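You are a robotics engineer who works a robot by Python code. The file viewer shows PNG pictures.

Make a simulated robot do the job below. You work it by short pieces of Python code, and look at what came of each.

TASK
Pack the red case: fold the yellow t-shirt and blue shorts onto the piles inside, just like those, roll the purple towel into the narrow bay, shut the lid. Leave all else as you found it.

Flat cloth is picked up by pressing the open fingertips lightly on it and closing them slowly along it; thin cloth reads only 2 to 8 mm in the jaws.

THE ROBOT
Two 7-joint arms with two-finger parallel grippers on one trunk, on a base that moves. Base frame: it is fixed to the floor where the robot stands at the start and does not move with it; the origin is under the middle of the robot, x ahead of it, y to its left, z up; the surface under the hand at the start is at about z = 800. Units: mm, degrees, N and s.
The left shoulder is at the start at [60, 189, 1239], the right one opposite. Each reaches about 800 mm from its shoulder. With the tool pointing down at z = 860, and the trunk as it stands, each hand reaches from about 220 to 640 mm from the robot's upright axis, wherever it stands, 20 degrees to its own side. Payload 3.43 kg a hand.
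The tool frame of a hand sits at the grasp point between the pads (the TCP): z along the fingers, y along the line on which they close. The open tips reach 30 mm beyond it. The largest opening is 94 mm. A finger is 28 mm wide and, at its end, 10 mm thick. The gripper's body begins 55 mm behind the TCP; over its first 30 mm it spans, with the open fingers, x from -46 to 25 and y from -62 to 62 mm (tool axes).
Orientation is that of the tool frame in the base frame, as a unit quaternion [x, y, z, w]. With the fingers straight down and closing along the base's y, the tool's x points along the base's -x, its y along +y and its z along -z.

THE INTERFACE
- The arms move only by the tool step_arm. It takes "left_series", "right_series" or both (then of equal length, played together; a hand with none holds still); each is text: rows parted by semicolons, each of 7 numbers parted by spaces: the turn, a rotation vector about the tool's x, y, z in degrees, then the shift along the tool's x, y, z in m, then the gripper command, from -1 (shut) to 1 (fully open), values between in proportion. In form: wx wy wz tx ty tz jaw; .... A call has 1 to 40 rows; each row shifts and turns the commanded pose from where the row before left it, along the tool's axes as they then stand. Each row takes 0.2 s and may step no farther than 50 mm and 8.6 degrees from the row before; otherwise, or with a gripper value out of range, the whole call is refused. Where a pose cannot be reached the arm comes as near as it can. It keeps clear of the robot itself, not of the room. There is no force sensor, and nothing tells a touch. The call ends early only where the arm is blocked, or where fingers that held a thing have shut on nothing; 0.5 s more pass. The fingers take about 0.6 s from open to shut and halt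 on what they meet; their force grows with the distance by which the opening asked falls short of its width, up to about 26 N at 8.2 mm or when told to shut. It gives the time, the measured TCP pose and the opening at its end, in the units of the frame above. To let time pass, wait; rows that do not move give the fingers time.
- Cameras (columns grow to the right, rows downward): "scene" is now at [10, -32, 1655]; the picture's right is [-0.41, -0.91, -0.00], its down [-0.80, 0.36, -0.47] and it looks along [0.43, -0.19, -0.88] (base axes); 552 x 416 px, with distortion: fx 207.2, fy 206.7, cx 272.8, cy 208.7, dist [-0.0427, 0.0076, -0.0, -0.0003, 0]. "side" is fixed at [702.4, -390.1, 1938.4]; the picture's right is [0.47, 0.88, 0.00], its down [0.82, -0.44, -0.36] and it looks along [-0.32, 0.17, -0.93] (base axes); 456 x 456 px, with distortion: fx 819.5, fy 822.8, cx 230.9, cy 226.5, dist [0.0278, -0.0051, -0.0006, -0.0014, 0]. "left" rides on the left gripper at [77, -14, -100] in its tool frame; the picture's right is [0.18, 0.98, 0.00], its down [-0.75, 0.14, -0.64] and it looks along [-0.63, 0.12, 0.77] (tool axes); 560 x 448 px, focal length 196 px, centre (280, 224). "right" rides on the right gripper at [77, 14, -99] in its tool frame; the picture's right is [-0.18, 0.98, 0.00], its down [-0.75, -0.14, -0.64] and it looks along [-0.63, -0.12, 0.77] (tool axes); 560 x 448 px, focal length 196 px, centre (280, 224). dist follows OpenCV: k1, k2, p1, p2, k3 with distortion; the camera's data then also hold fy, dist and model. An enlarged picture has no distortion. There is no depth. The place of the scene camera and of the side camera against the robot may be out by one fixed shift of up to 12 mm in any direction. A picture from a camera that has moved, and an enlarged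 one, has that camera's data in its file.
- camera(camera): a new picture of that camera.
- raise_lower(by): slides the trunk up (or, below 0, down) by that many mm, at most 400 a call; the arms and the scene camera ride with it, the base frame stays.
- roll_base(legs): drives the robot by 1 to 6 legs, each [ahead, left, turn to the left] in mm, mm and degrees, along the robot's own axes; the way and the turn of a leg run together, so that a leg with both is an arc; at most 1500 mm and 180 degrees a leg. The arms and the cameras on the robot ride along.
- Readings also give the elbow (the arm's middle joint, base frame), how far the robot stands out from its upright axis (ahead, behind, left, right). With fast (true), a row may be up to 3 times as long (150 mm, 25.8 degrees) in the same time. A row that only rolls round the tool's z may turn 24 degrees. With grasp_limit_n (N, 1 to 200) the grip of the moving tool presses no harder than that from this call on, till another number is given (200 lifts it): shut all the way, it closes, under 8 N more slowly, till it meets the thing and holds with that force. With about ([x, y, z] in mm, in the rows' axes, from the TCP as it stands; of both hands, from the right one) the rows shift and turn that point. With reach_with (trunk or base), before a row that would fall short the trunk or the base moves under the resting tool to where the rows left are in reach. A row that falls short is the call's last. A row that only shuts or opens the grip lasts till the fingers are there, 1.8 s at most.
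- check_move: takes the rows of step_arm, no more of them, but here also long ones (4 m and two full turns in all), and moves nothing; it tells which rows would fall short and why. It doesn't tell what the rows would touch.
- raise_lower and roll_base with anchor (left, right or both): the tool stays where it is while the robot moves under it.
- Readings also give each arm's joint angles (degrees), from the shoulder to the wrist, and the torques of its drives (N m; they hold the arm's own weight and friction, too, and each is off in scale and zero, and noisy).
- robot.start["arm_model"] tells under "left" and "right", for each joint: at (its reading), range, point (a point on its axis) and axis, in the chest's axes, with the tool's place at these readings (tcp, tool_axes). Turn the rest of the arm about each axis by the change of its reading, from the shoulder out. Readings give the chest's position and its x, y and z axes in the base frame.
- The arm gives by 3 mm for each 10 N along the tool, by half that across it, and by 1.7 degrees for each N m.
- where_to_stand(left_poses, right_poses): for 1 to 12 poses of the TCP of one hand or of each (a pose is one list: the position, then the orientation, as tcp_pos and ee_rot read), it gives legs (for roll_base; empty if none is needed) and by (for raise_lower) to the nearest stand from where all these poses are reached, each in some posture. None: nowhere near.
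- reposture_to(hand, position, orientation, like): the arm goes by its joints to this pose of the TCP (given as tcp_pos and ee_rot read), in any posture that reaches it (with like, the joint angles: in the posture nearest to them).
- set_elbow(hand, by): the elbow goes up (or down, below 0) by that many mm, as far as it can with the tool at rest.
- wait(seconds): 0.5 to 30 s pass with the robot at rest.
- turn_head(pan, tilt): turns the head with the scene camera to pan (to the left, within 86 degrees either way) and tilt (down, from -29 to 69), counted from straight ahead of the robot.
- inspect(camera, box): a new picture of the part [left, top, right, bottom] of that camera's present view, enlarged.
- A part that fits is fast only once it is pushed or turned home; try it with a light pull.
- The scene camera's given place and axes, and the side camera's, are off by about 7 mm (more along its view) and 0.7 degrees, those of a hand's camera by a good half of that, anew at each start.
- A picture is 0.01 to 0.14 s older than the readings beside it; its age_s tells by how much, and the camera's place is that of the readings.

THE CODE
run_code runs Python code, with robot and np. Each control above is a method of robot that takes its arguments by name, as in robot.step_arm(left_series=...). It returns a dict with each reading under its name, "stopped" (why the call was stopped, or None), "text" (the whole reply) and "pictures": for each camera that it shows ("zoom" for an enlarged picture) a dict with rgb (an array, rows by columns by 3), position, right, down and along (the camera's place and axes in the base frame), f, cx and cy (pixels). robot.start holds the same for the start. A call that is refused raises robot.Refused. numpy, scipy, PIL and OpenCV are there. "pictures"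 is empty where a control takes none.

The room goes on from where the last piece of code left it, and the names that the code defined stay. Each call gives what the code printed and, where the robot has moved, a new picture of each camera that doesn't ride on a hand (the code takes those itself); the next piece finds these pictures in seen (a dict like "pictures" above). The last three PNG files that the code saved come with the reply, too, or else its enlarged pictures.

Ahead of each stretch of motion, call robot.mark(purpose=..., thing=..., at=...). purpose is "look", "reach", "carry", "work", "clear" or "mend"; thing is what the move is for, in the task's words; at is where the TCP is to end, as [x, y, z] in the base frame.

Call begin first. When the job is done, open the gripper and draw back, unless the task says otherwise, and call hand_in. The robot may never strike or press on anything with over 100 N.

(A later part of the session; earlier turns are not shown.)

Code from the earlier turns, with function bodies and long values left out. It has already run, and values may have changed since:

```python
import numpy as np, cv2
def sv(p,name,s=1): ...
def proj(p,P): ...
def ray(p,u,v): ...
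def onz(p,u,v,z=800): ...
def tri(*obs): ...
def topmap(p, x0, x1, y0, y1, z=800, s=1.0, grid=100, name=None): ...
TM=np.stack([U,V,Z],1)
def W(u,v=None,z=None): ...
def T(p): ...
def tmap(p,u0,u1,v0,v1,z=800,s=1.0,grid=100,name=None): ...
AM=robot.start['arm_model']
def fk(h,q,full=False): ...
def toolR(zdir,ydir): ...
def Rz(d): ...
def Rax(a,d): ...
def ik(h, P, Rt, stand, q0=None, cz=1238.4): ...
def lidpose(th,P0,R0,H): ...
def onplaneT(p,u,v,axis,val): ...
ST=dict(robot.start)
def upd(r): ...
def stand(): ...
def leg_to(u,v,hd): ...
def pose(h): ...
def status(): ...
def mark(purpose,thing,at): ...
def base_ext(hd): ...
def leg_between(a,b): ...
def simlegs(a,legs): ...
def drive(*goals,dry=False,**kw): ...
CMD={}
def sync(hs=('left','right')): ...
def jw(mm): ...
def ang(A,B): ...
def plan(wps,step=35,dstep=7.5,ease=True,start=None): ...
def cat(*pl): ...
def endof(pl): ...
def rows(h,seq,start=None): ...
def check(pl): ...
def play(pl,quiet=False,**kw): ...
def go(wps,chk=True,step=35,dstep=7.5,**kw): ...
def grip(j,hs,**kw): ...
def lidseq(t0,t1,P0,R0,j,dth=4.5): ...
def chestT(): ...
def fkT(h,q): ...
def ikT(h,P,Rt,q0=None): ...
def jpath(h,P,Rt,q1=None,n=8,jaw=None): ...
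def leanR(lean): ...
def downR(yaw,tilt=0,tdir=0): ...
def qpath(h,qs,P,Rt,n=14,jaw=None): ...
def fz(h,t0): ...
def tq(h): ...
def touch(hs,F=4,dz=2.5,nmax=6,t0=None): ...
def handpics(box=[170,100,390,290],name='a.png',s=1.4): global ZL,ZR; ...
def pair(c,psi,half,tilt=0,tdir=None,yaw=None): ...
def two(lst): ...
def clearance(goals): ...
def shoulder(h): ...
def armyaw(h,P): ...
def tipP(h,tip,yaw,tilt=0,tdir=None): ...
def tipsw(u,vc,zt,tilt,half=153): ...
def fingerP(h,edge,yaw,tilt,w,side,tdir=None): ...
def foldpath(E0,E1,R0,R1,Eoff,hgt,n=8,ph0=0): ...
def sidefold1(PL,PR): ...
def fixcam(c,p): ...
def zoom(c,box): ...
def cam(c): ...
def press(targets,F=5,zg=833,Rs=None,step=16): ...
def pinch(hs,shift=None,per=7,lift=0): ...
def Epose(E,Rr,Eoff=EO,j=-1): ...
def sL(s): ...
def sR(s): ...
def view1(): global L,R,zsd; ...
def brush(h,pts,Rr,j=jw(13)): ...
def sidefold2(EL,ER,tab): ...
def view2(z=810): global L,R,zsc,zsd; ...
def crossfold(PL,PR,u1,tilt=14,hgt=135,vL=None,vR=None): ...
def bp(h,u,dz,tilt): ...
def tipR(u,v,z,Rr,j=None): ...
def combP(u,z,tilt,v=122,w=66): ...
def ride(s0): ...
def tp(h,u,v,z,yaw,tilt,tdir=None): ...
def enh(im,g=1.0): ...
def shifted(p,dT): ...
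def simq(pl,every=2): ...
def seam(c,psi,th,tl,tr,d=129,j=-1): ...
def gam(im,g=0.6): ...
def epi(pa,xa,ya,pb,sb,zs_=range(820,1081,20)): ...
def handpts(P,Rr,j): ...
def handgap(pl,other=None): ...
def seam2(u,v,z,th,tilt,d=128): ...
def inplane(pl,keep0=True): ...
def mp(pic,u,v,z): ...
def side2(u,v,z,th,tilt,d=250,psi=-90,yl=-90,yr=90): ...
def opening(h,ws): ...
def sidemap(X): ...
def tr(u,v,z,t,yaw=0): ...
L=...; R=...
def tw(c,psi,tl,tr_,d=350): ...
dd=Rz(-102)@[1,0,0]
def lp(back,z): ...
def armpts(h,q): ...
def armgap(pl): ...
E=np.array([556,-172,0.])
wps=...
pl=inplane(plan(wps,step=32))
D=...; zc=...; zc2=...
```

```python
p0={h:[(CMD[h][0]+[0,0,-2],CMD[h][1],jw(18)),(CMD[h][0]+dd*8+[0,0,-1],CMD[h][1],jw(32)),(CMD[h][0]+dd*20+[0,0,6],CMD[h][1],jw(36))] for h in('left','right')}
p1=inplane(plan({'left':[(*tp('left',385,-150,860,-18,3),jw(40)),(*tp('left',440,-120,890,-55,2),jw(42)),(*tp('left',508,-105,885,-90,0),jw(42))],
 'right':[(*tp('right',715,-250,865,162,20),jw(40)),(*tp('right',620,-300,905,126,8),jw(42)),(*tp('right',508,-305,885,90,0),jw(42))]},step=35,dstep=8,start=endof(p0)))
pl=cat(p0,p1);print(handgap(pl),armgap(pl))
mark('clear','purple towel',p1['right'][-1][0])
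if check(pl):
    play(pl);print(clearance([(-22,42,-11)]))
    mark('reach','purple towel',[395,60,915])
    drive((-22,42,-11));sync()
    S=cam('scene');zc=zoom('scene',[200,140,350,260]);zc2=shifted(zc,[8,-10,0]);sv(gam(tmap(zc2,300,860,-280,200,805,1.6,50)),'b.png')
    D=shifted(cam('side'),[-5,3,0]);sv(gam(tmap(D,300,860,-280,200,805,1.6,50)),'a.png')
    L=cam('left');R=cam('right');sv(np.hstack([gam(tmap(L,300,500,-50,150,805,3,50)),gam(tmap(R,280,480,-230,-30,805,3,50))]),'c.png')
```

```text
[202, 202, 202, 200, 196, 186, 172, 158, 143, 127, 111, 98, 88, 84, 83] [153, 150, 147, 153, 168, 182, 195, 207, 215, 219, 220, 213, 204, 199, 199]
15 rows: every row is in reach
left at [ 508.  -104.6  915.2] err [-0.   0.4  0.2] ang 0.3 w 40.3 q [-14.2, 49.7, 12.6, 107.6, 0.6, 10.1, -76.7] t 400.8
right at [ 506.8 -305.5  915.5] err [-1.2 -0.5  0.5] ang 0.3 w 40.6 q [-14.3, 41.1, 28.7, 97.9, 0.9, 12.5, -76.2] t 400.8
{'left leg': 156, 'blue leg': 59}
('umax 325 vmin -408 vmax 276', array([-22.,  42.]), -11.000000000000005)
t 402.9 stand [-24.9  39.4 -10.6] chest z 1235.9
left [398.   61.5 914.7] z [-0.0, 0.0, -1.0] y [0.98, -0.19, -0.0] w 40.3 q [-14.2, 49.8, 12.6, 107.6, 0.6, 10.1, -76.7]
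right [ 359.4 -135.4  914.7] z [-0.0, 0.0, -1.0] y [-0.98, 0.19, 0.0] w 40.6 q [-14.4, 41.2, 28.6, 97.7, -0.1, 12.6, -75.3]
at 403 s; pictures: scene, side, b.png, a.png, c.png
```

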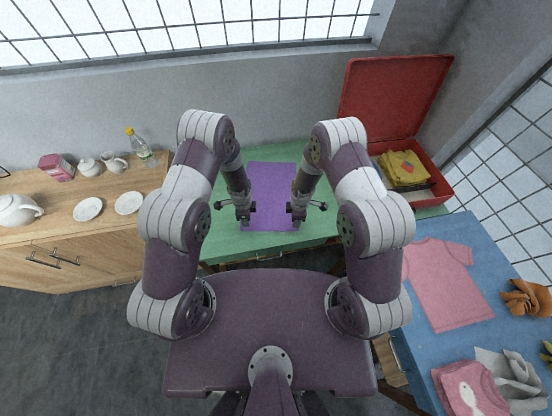

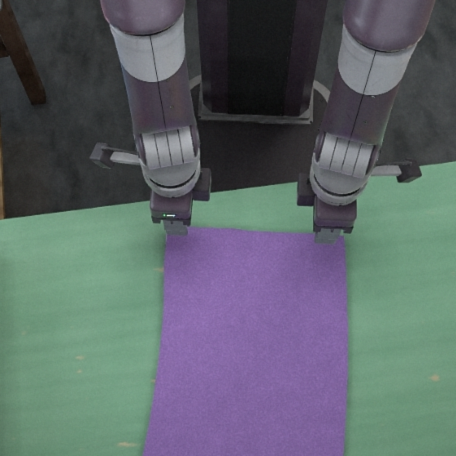

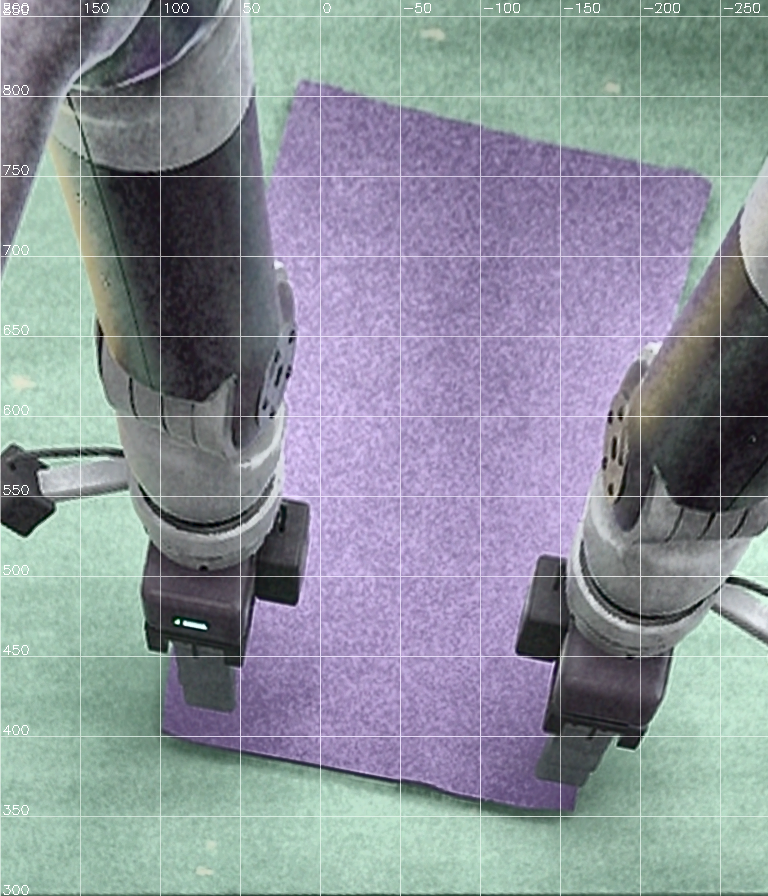

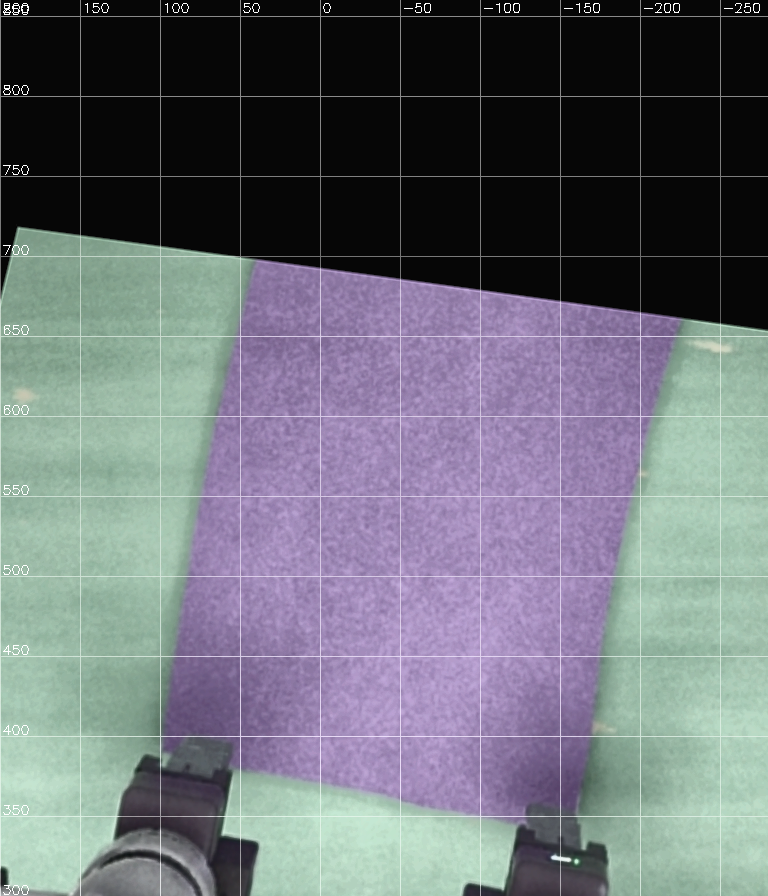

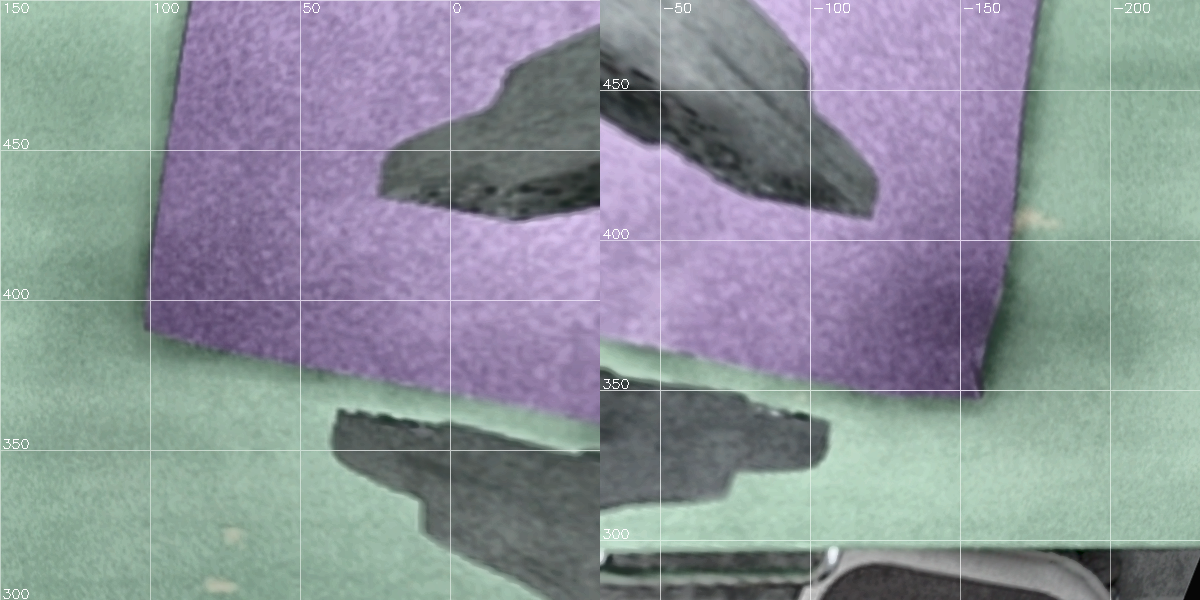

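```python
TO=np.array([368,-28,0.]);TA=-11.
def ab(a,b,z): return TO+Rz(TA)@np.array([a,b,0.])+[0,0,z]
def toab(P): return Rz(-TA)@(np.array(P,float)-TO)
EA=Rz(TA)@[1,0,0]
def both(a,z,tilt=0,j=None,b=88,da=0,plane=True):
    out=[]
    for h,sg in(('left',1),('right',-1)):
        tip=ab(a+sg*da,sg*b,z+(0 if h=='left' else 1.5));P,Rr=tipP(h,tip,TA-90*sg,tilt,None if plane else TA);out.append((P,Rr,j))
    return tuple(out)
def abmap(p,a0,a1,b0,b1,z=805,s=2.5,grid=50):
    xs=np.arange(a1,a0,-1/s);ys=np.arange(b1,b0,-1/s);X,Y=np.meshgrid(xs,ys,indexing='ij')
    P=(np.stack([X,Y,np.full_like(X,z)],-1)@Rz(TA).T+TO)@TM.T;uv=proj(p,P).astype(np.float32)
    im=gam(cv2.remap(p['rgb'],uv[...,0],uv[...,1],cv2.INTER_CUBIC));ov=im.copy()
    for x in range(int(np.ceil(a0/grid))*grid,int(a1)+1,grid):
        r=int((a1-x)*s);cv2.line(ov,(0,r),(im.shape[1],r),(255,255,255),1);cv2.putText(ov,str(x),(2,r-2),0,0.45,(255,255,255),1)
    for y in range(int(np.ceil(b0/grid))*grid,int(b1)+1,grid):
        c=int((b1-y)*s);cv2.line(ov,(c,0),(c,im.shape[0]),(255,255,255),1);cv2.putText(ov,str(y),(c+2,12),0,0.45,(255,255,255),1)
    return cv2.addWeighted(im,0.45,ov,0.55,0)
def rollpics(a0=-40,a1=260,z=810):
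    global L,R,D
    L=zoom('left',[120,20,440,290]);R=zoom('right',[120,20,440,290]);sv(np.hstack([gam(L['rgb']),gam(R['rgb'])]),'a.png',1.4)
    D=shifted(zoom('side',[130,200,386,456]),[-5,3,0]);sv(abmap(D,a0,a1,-175,175,z),'b.png')
mark('reach','purple towel',ab(10,88,834))
go(two([both(10,830,0,jw(38))]),step=25,quiet=True)
press({'left':ab(10,88,0)[:2],'right':ab(11,-88,0)[:2]},F=4,zg={'left':831,'right':833})
pinch(['left','right'],shift={'left':EA*14,'right':EA*14},per=9)
rollpics()
```

```text
4 rows: every row is in reach
{'left': 'cmd 831.0 err 1.7 F 4.4', 'right': 'cmd 833.0 err 2.7 F 5.3'}
{'left': 'cmd 829.5 err 2.8 F 7.2', 'right': 'cmd 833.0 err 2.8 F 5.6'}
left at [407.1  55.6 832.4] err [-1.2  1.8  2.9] ang 0.1 w 4.6 q [-14.6, 64.4, 14.1, 94.7, -0.1, 6.6, -75.6] t 407.5
right at [ 373.7 -117.6  836. ] err [-2.1  1.6  3. ] ang 0.1 w 4.6 q [-16.6, 56.7, 28.6, 84.6, -0.2, 10.1, -73.0] t 407.5
at 408 s; pictures: scene, side, a.png, b.png
```

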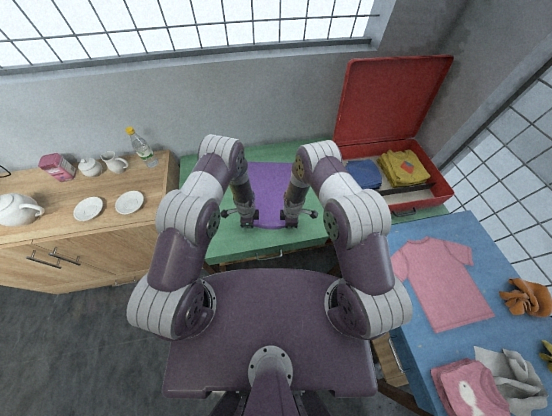

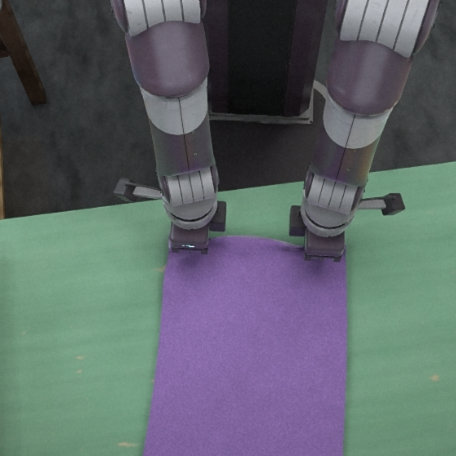

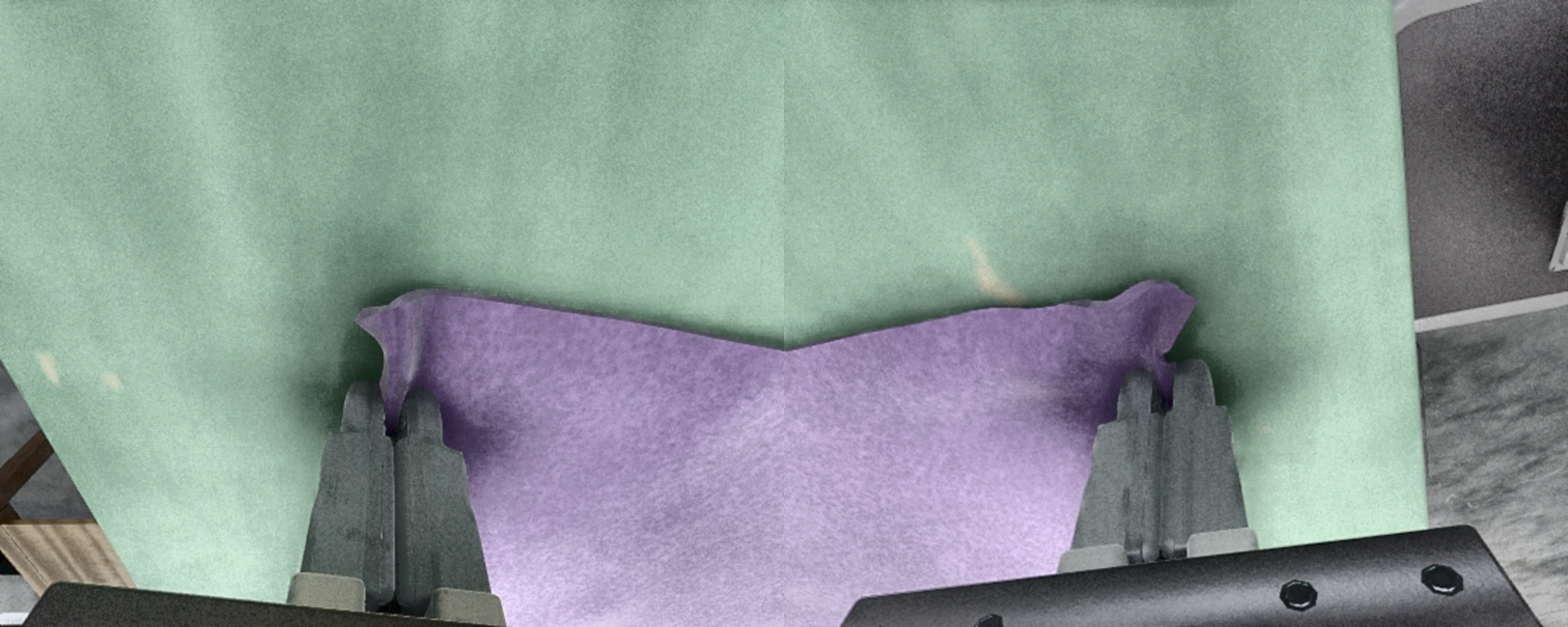

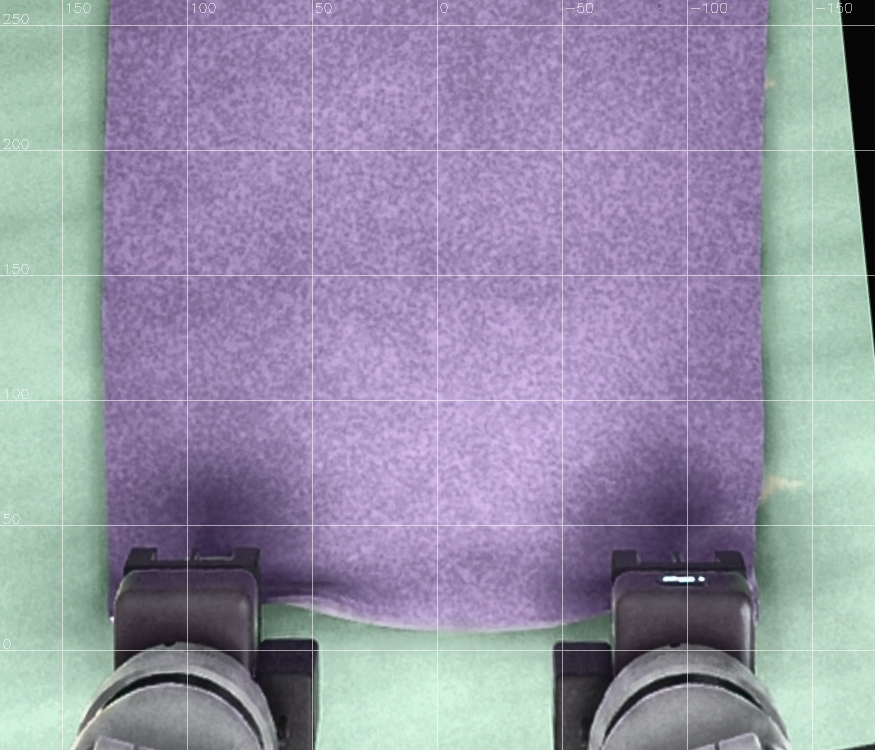

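```python
mark('work','purple towel',ab(108,88,850))
pl=inplane(plan(two([both(30,828,0,-1),both(52,848,-5,-1),both(80,842,-12,-1),both(99,821,-18,-1)]),step=18))
if check(pl):
    play(pl);rollpics()
```

```text
9 rows: left hand would fall short: row 9 (row 9: joint 6 at its end (1 is at the shoulder); short by 3.0 mm and 1.0 degrees; no clear posture reaches the last pose from here; it does with the base 100.0 mm ahead and 0.0 to the left; it does with the tool turned by [3.0, -14.0, -4.0] degrees about the base axes; with reach_with the robot looks for a place from which the rows are in reach)
right hand would fall short: row 9 (row 9: joint 6 at its end (1 is at the shoulder); short by 4.0 mm and 1.0 degrees; no clear posture reaches the last pose from here; it does with the base 100.0 mm ahead and 0.0 to the left; it does with the tool turned by [-8.0, -13.0, 1.0] degrees about the base axes; with reach_with the robot looks for a place from which the rows are in reach)
at 408 s; pictures: scene, side
```

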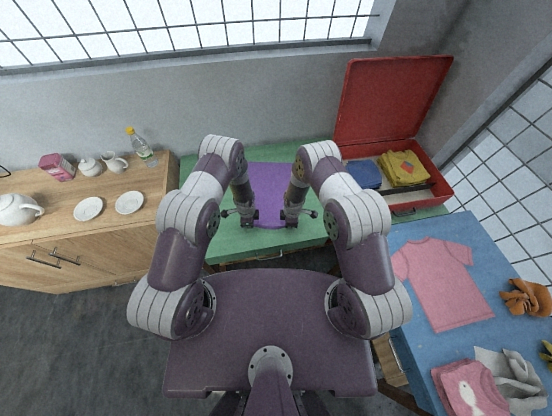

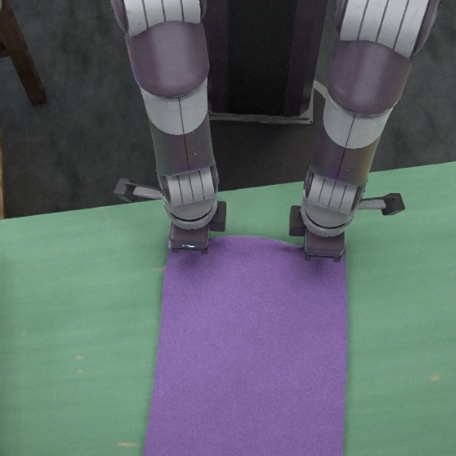

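```python
pl=inplane(plan(two([both(30,828,0,-1),both(52,848,-4,-1),both(80,842,-8,-1),both(99,821,-12,-1)]),step=18));print(min(handgap(pl)))
if check(pl):
    play(pl);rollpics()
```

```text
47
9 rows: every row is in reach
left at [487.4  39.3 850.6] err [-0.3  2.2  0.3] ang 0.5 w 4.6 q [-12.2, 78.1, 1.5, 68.2, 0.1, 43.6, -78.1] t 409.8
right at [ 452.7 -130.9  852.8] err [-2.   2.1  1. ] ang 0.4 w 4.6 q [-14.0, 72.9, 12.8, 60.5, 0.0, 45.4, -75.6] t 409.8
at 410 s; pictures: scene, side, a.png, b.png
```

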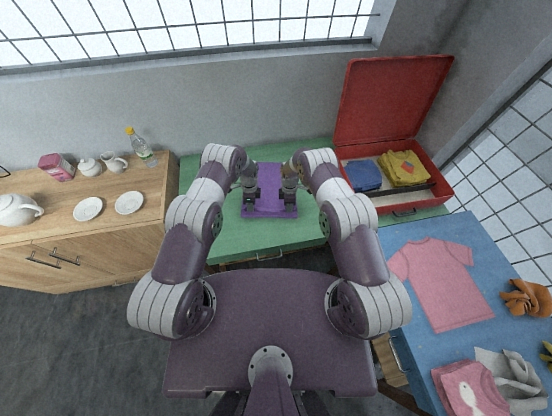

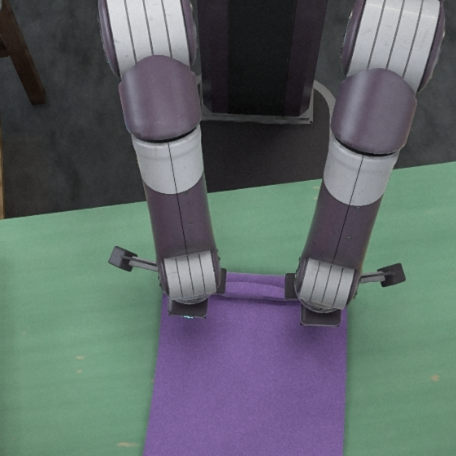

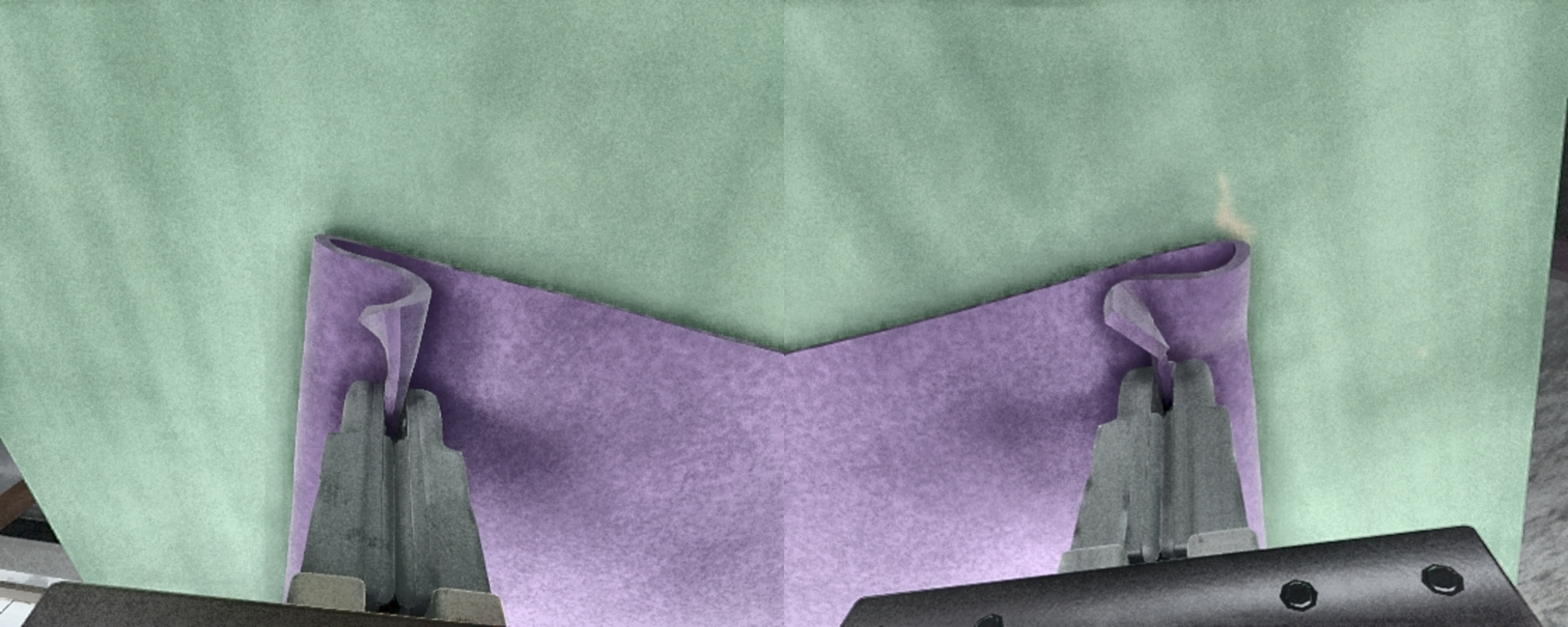

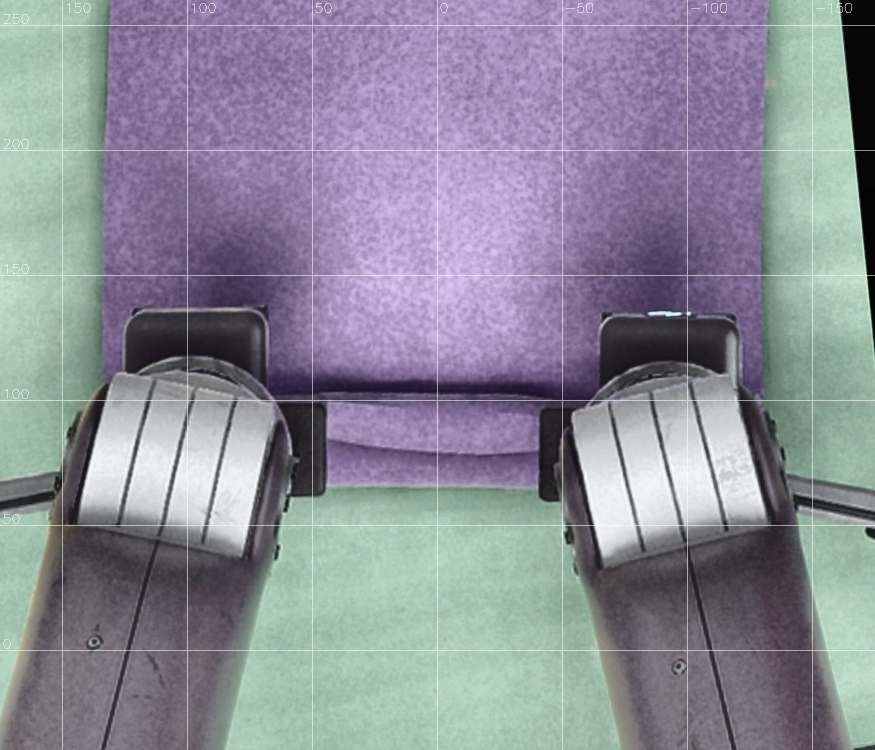

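```python
p0=two([both(101,820,-12,jw(14))])
p1=inplane(plan(two([both(114,819,-9,jw(20)),both(138,817,-4,jw(20)),both(146,836,-1,jw(26)),both(120,858,0,jw(34)),both(84,856,0,jw(40))]),step=16,start=endof(p0)))
pl=cat(p0,p1)
mark('work','purple towel',ab(84,88,886))
if check(pl):
    play(pl);rollpics()
```

```text
11 rows: every row is in reach
left at [467.2  43.6 885.6] err [-0.1  1.3 -0.4] ang 0.1 w 39.6 q [-12.7, 61.2, 9.7, 88.2, 0.1, 20.8, -77.7] t 412.5
right at [ 432.5 -129.2  887.8] err [-1.2  1.2  0.3] ang 0.1 w 40.6 q [-14.4, 54.5, 22.9, 79.4, -0.5, 23.0, -74.7] t 412.5
at 413 s; pictures: scene, side, a.png, b.png
```

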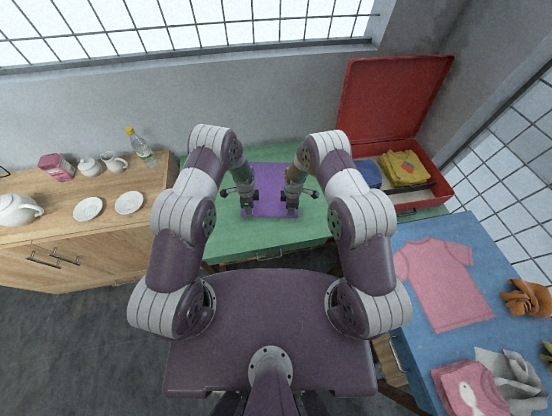

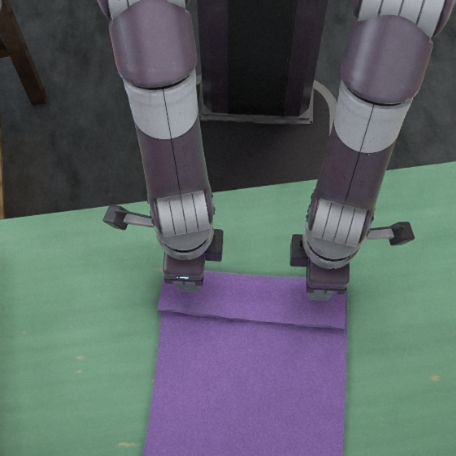

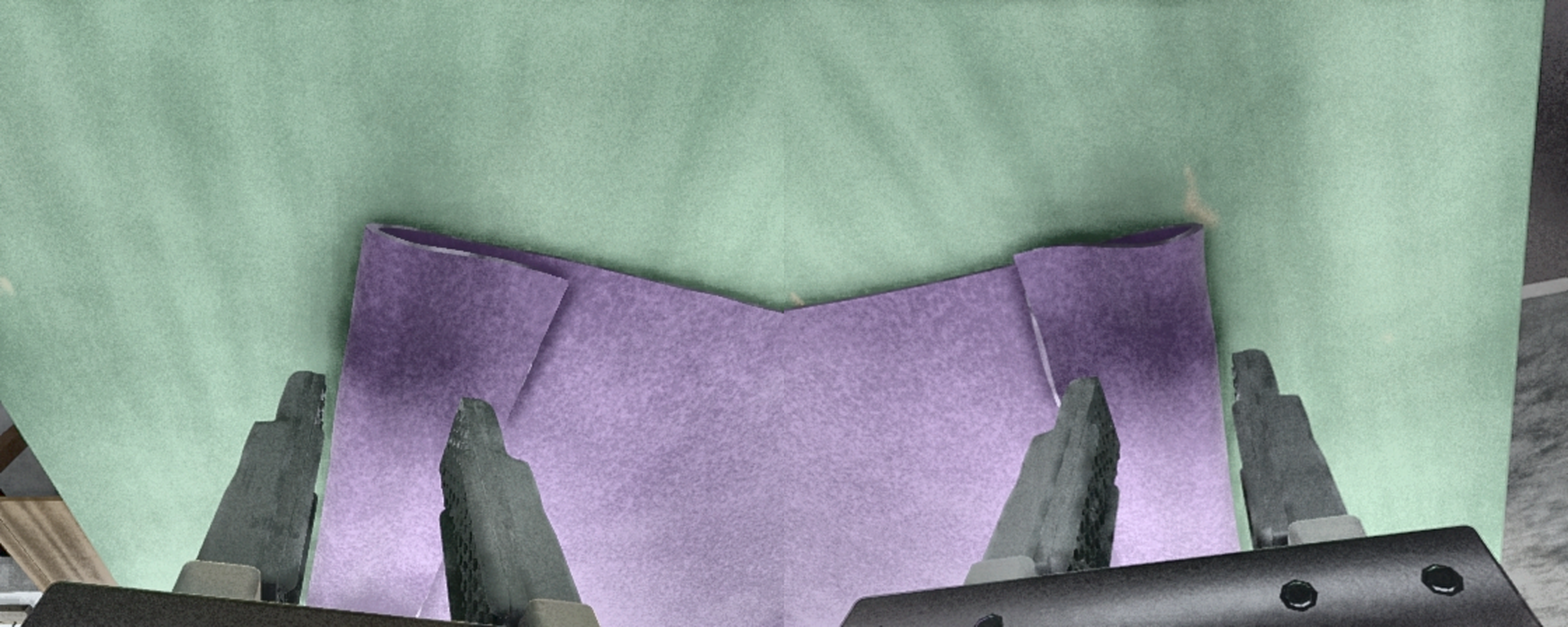

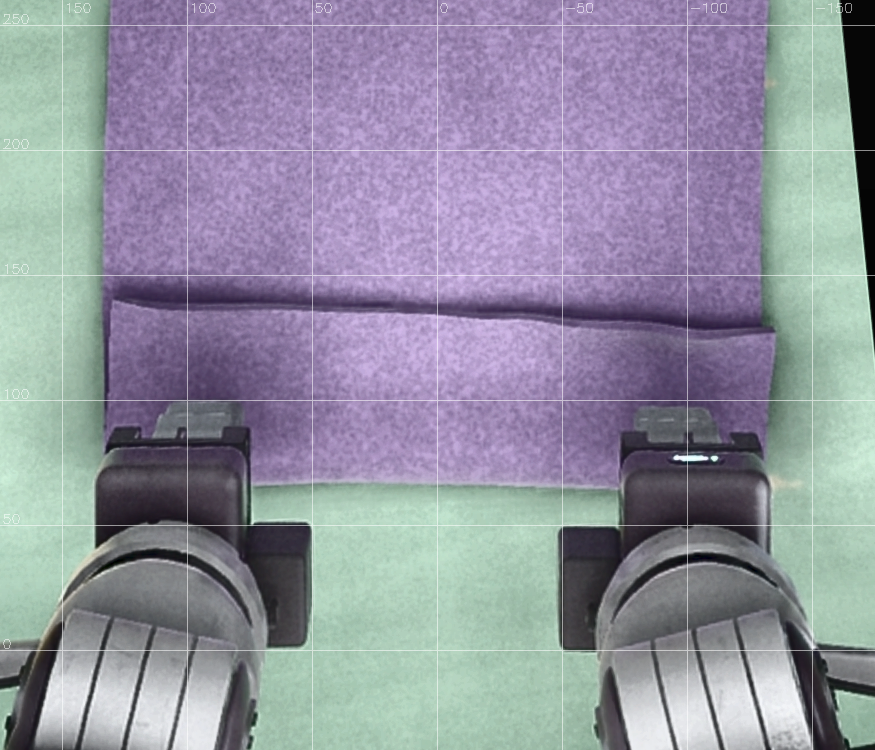

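```python
def scoop(a_rear,depth,zg,gap=7,tilt=0,da=0,b=88,F=4,lift=0):
    w=depth+gap;ac=a_rear-gap+w/2
    hl,hr=both(ac,zg+22,tilt,jw(w),b,da);el,er=both(ac,zg,tilt,jw(w),b,da)
    t0={h:tq(h) for h in('left','right')}
    play(inplane(plan(two([(hl,hr),(el,er)]),step=22)),quiet=True)
    print({h:'err %.1f F %.1f'%(pose(h)[0][2]-CMD[h][0][2],fz(h,t0[h])) for h in t0})
    return ac,w
def shut(w,w1,shift,n=3):
    pl={}
    for h in('left','right'):
        pl[h]=[(CMD[h][0]+EA*shift*(i+1)/n,CMD[h][1],jw(w+(w1-w)*(i+1)/n) if i<n-1 else -1) for i in range(n)]
    return pl
mark('reach','purple towel',ab(76,88,834))
ac,w=scoop(66,28,803.5)
play(shut(w,8,13))
rollpics()
```

```text
{'left': 'err 2.2 F 4.6', 'right': 'err 3.2 F 6.9'}
left at [471.8  42.8 837.6] err [-0.8  1.5  4.1] ang 0.4 w 5.6 q [-12.3, 70.1, 9.6, 80.1, 0.9, 20.3, -78.9] t 414.7
right at [ 436.7 -129.1  839. ] err [-2.4  2.3  4. ] ang 0.1 w 5.3 q [-14.3, 64.0, 22.2, 71.7, -0.4, 22.0, -74.8] t 414.7
at 415 s; pictures: scene, side, a.png, b.png
```

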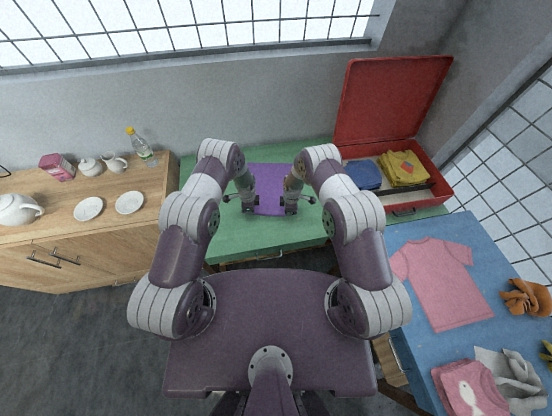

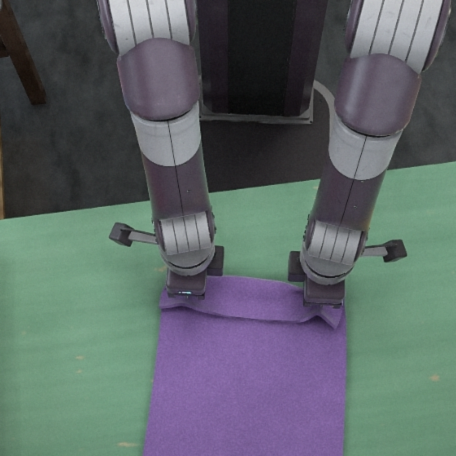

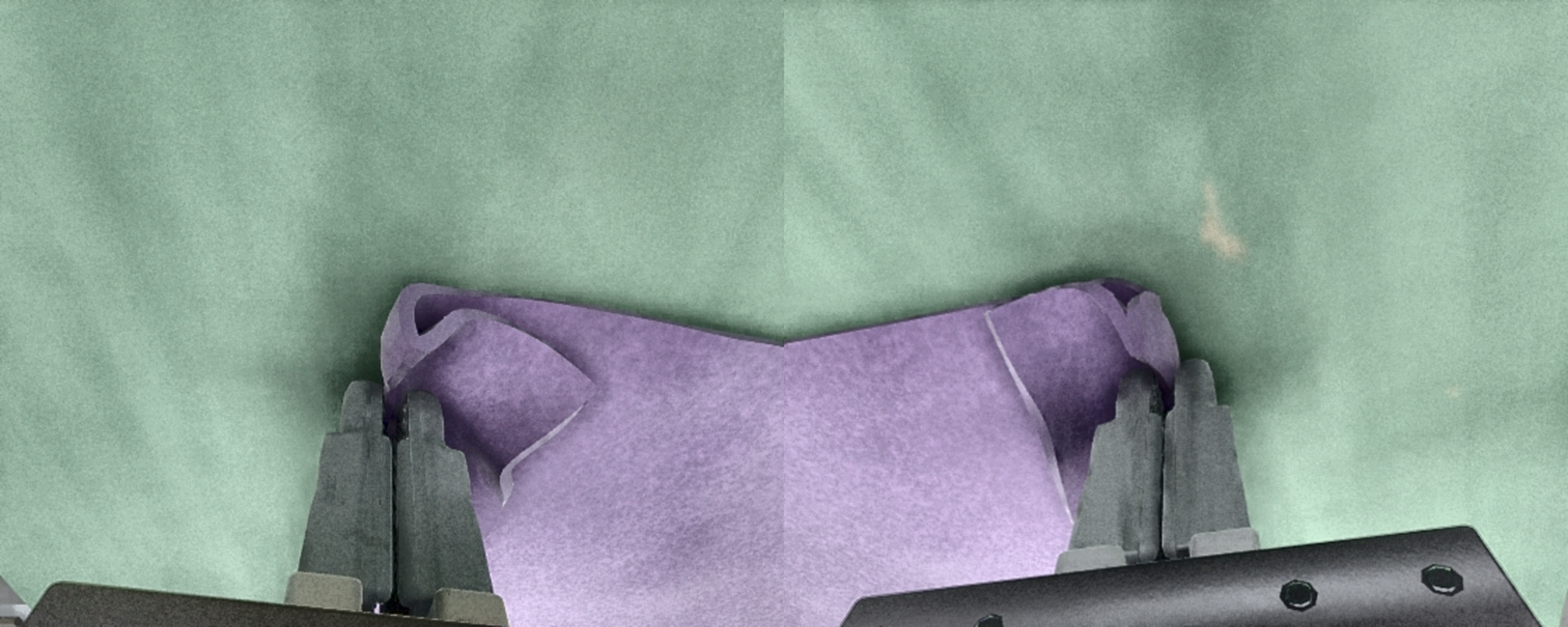

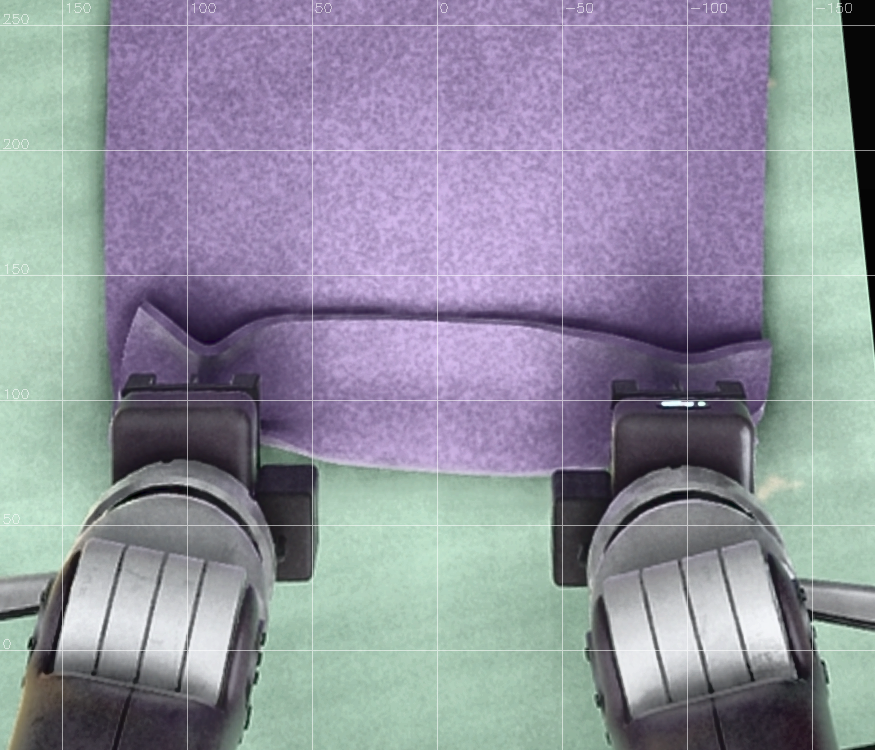

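```python
def turn(path,b=88):
    pl=inplane(plan(two([both(a,z,t,j,b) for a,z,t,j in path]),step=16))
    return pl
mark('work','purple towel',ab(116,88,855))
pl=turn([(95,826,-2,-1),(108,834,-6,-1),(117,825,-9,-1)],b=90)
if check(pl):
    play(pl);rollpics()
```

```text
5 rows: every row is in reach
left at [504.4  37.9 854.7] err [-0.   1.7  0.1] ang 0.3 w 4.3 q [-11.5, 77.7, 2.3, 65.9, 0.3, 42.9, -79.2] t 416.3
right at [ 468.5 -136.4  857. ] err [-1.9  2.1  0.9] ang 0.1 w 4.6 q [-13.2, 72.8, 12.8, 58.8, -0.1, 44.5, -76.3] t 416.3
at 416 s; pictures: scene, side, a.png, b.png
```

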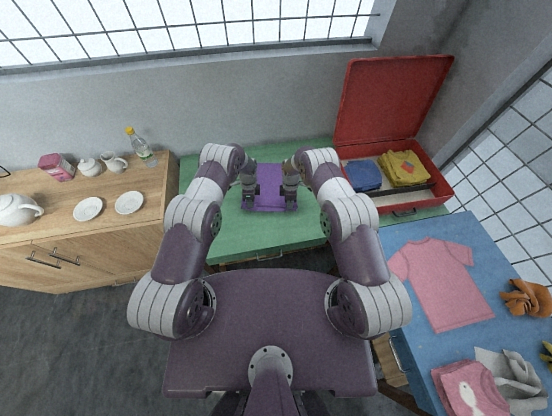

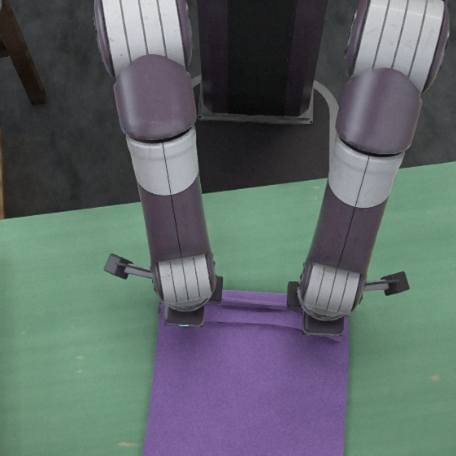

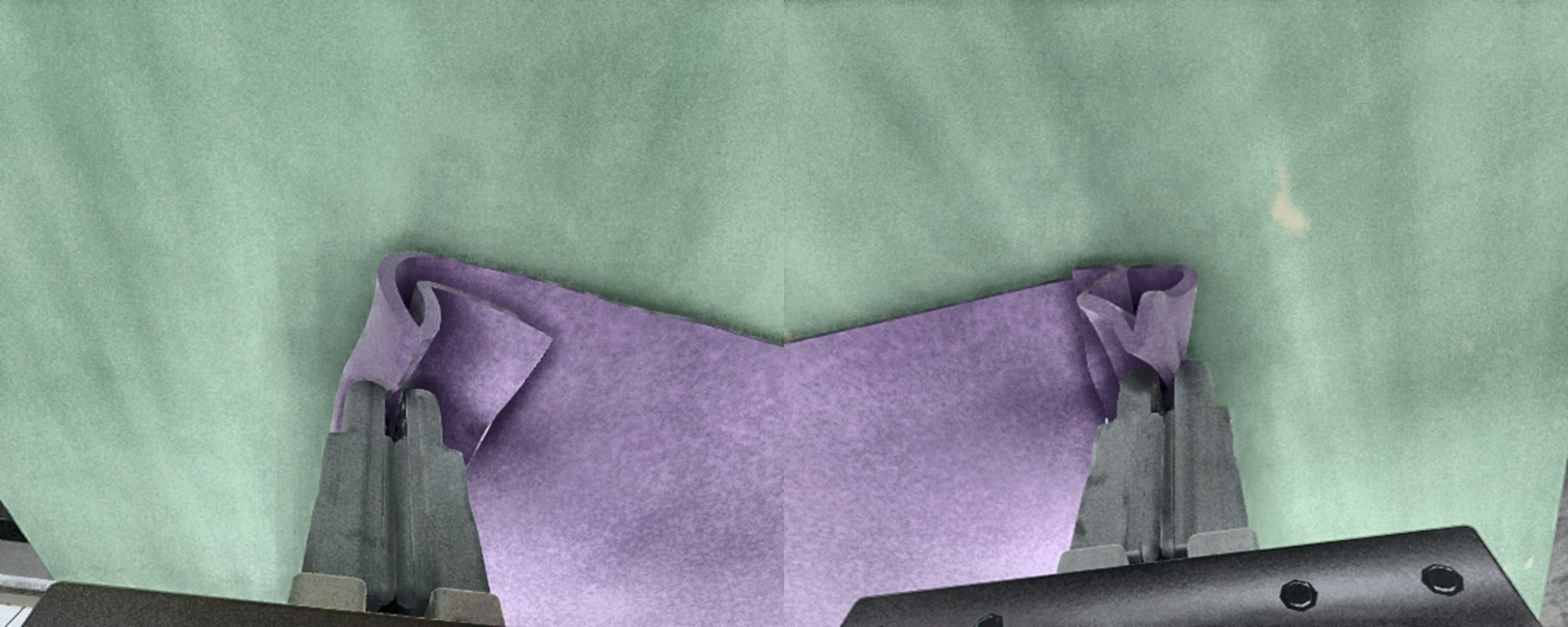

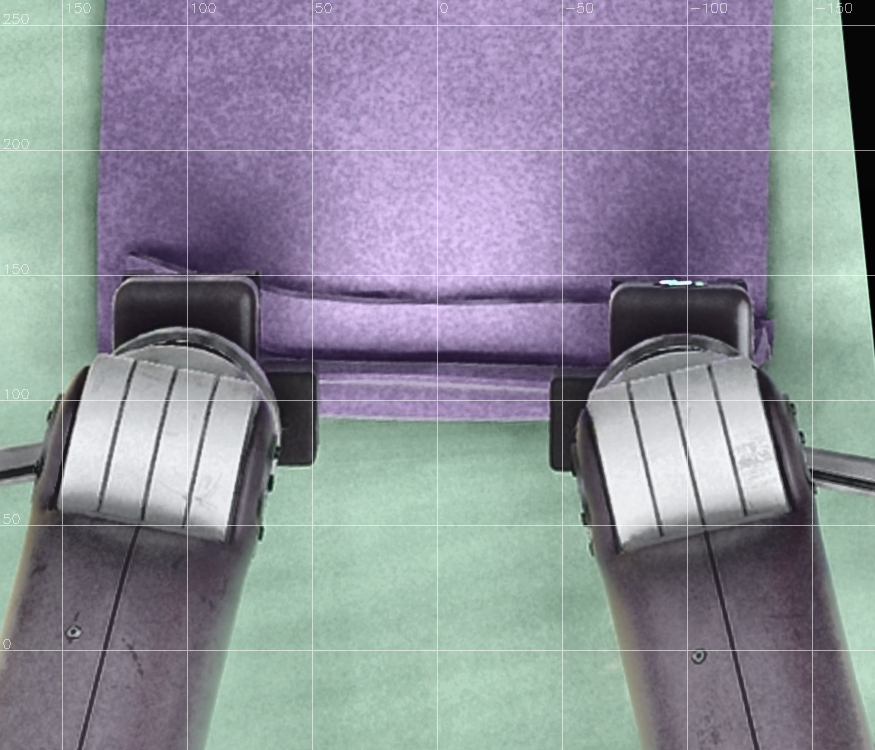

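```python
p0=two([both(124,825,-9,-1,90),both(127,824,-9,jw(14),90)])
p1=inplane(plan(two([both(138,823,-7,jw(20),90),both(160,821,-3,jw(20),90),both(166,840,-1,jw(28),90),both(142,862,0,jw(36),88),both(114,860,0,jw(42),86)]),step=16,start=endof(p0)))
pl=cat(p0,p1)
mark('work','purple towel',ab(114,86,890))
if check(pl):
    play(pl);rollpics()
```

```text
11 rows: every row is in reach
left at [496.5  36.2 890.2] err [0.2 1.5 0.2] ang 0.2 w 41.2 q [-12.1, 64.0, 8.2, 80.6, -0.2, 27.0, -78.2] t 419.0
right at [ 462.3 -132.4  891.9] err [-1.2  1.8  0.4] ang 0.1 w 40.9 q [-13.8, 58.3, 20.0, 72.5, -0.3, 29.0, -75.5] t 419.0
at 419 s; pictures: scene, side, a.png, b.png
```

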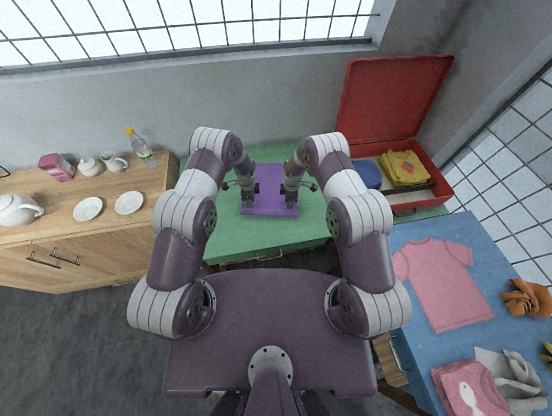

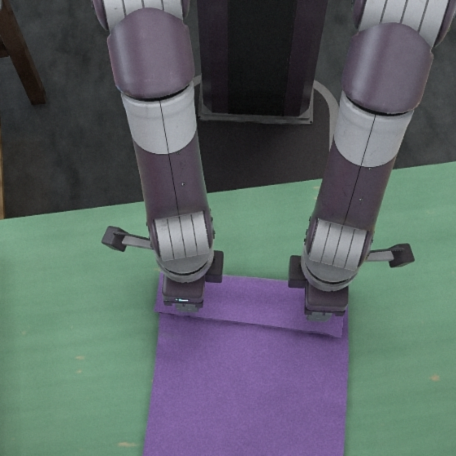

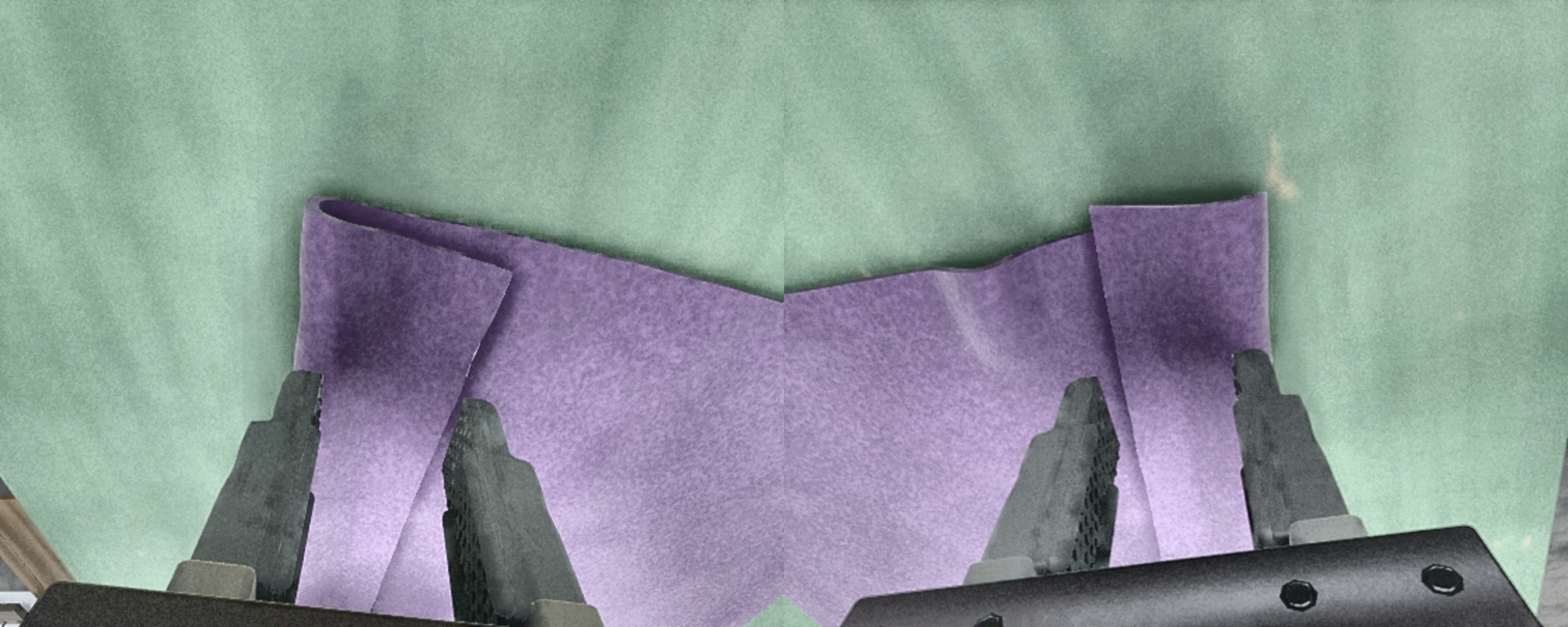

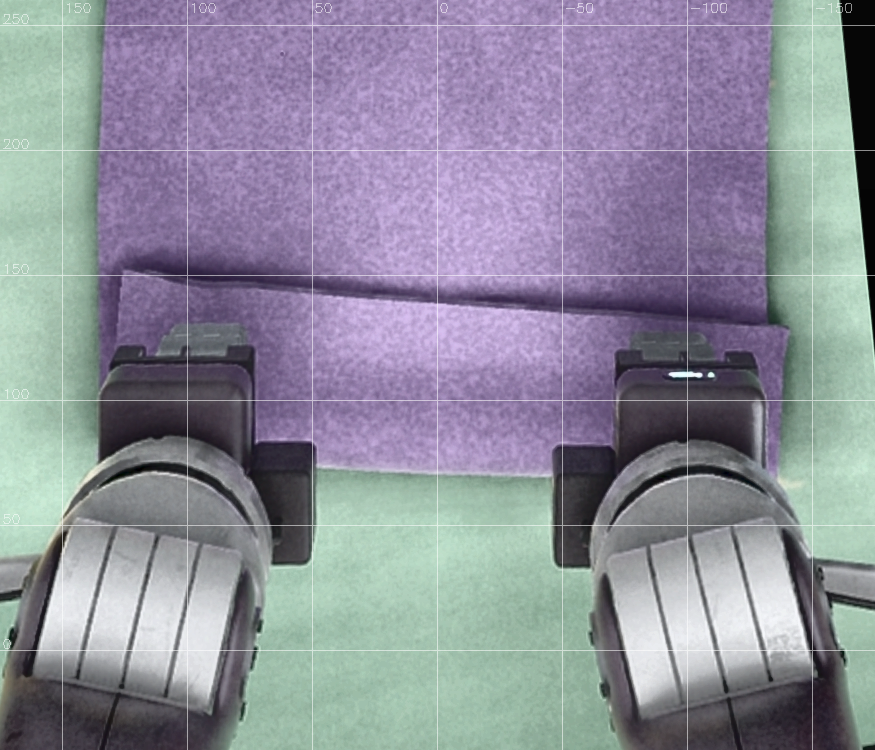

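```python
mark('mend','purple towel',ab(138,88,836))
t0={h:tq(h) for h in('left','right')}
play(inplane(plan(two([both(130.5,830,0,jw(34),86,8),both(130.5,805.5,0,jw(34),86,8)]),step=22)),quiet=True)
print({h:'err %.1f F %.1f'%(pose(h)[0][2]-CMD[h][0][2],fz(h,t0[h])) for h in t0})
play(shut(34,6,-14,4))
rollpics()
```

```text
{'left': 'err 1.2 F 1.6', 'right': 'err 2.9 F 4.7'}
left at [507.6  34.  838.3] err [1.  1.3 2.8] ang 0.3 w 4.0 q [-11.8, 74.1, 7.5, 70.8, 0.0, 27.2, -78.7] t 421.6
right at [ 457.9 -131.1  839.6] err [-0.2  2.   2.6] ang 0.5 w 4.6 q [-13.9, 66.3, 20.7, 67.1, -0.1, 25.5, -75.5] t 421.6
at 422 s; pictures: scene, side, a.png, b.png
```

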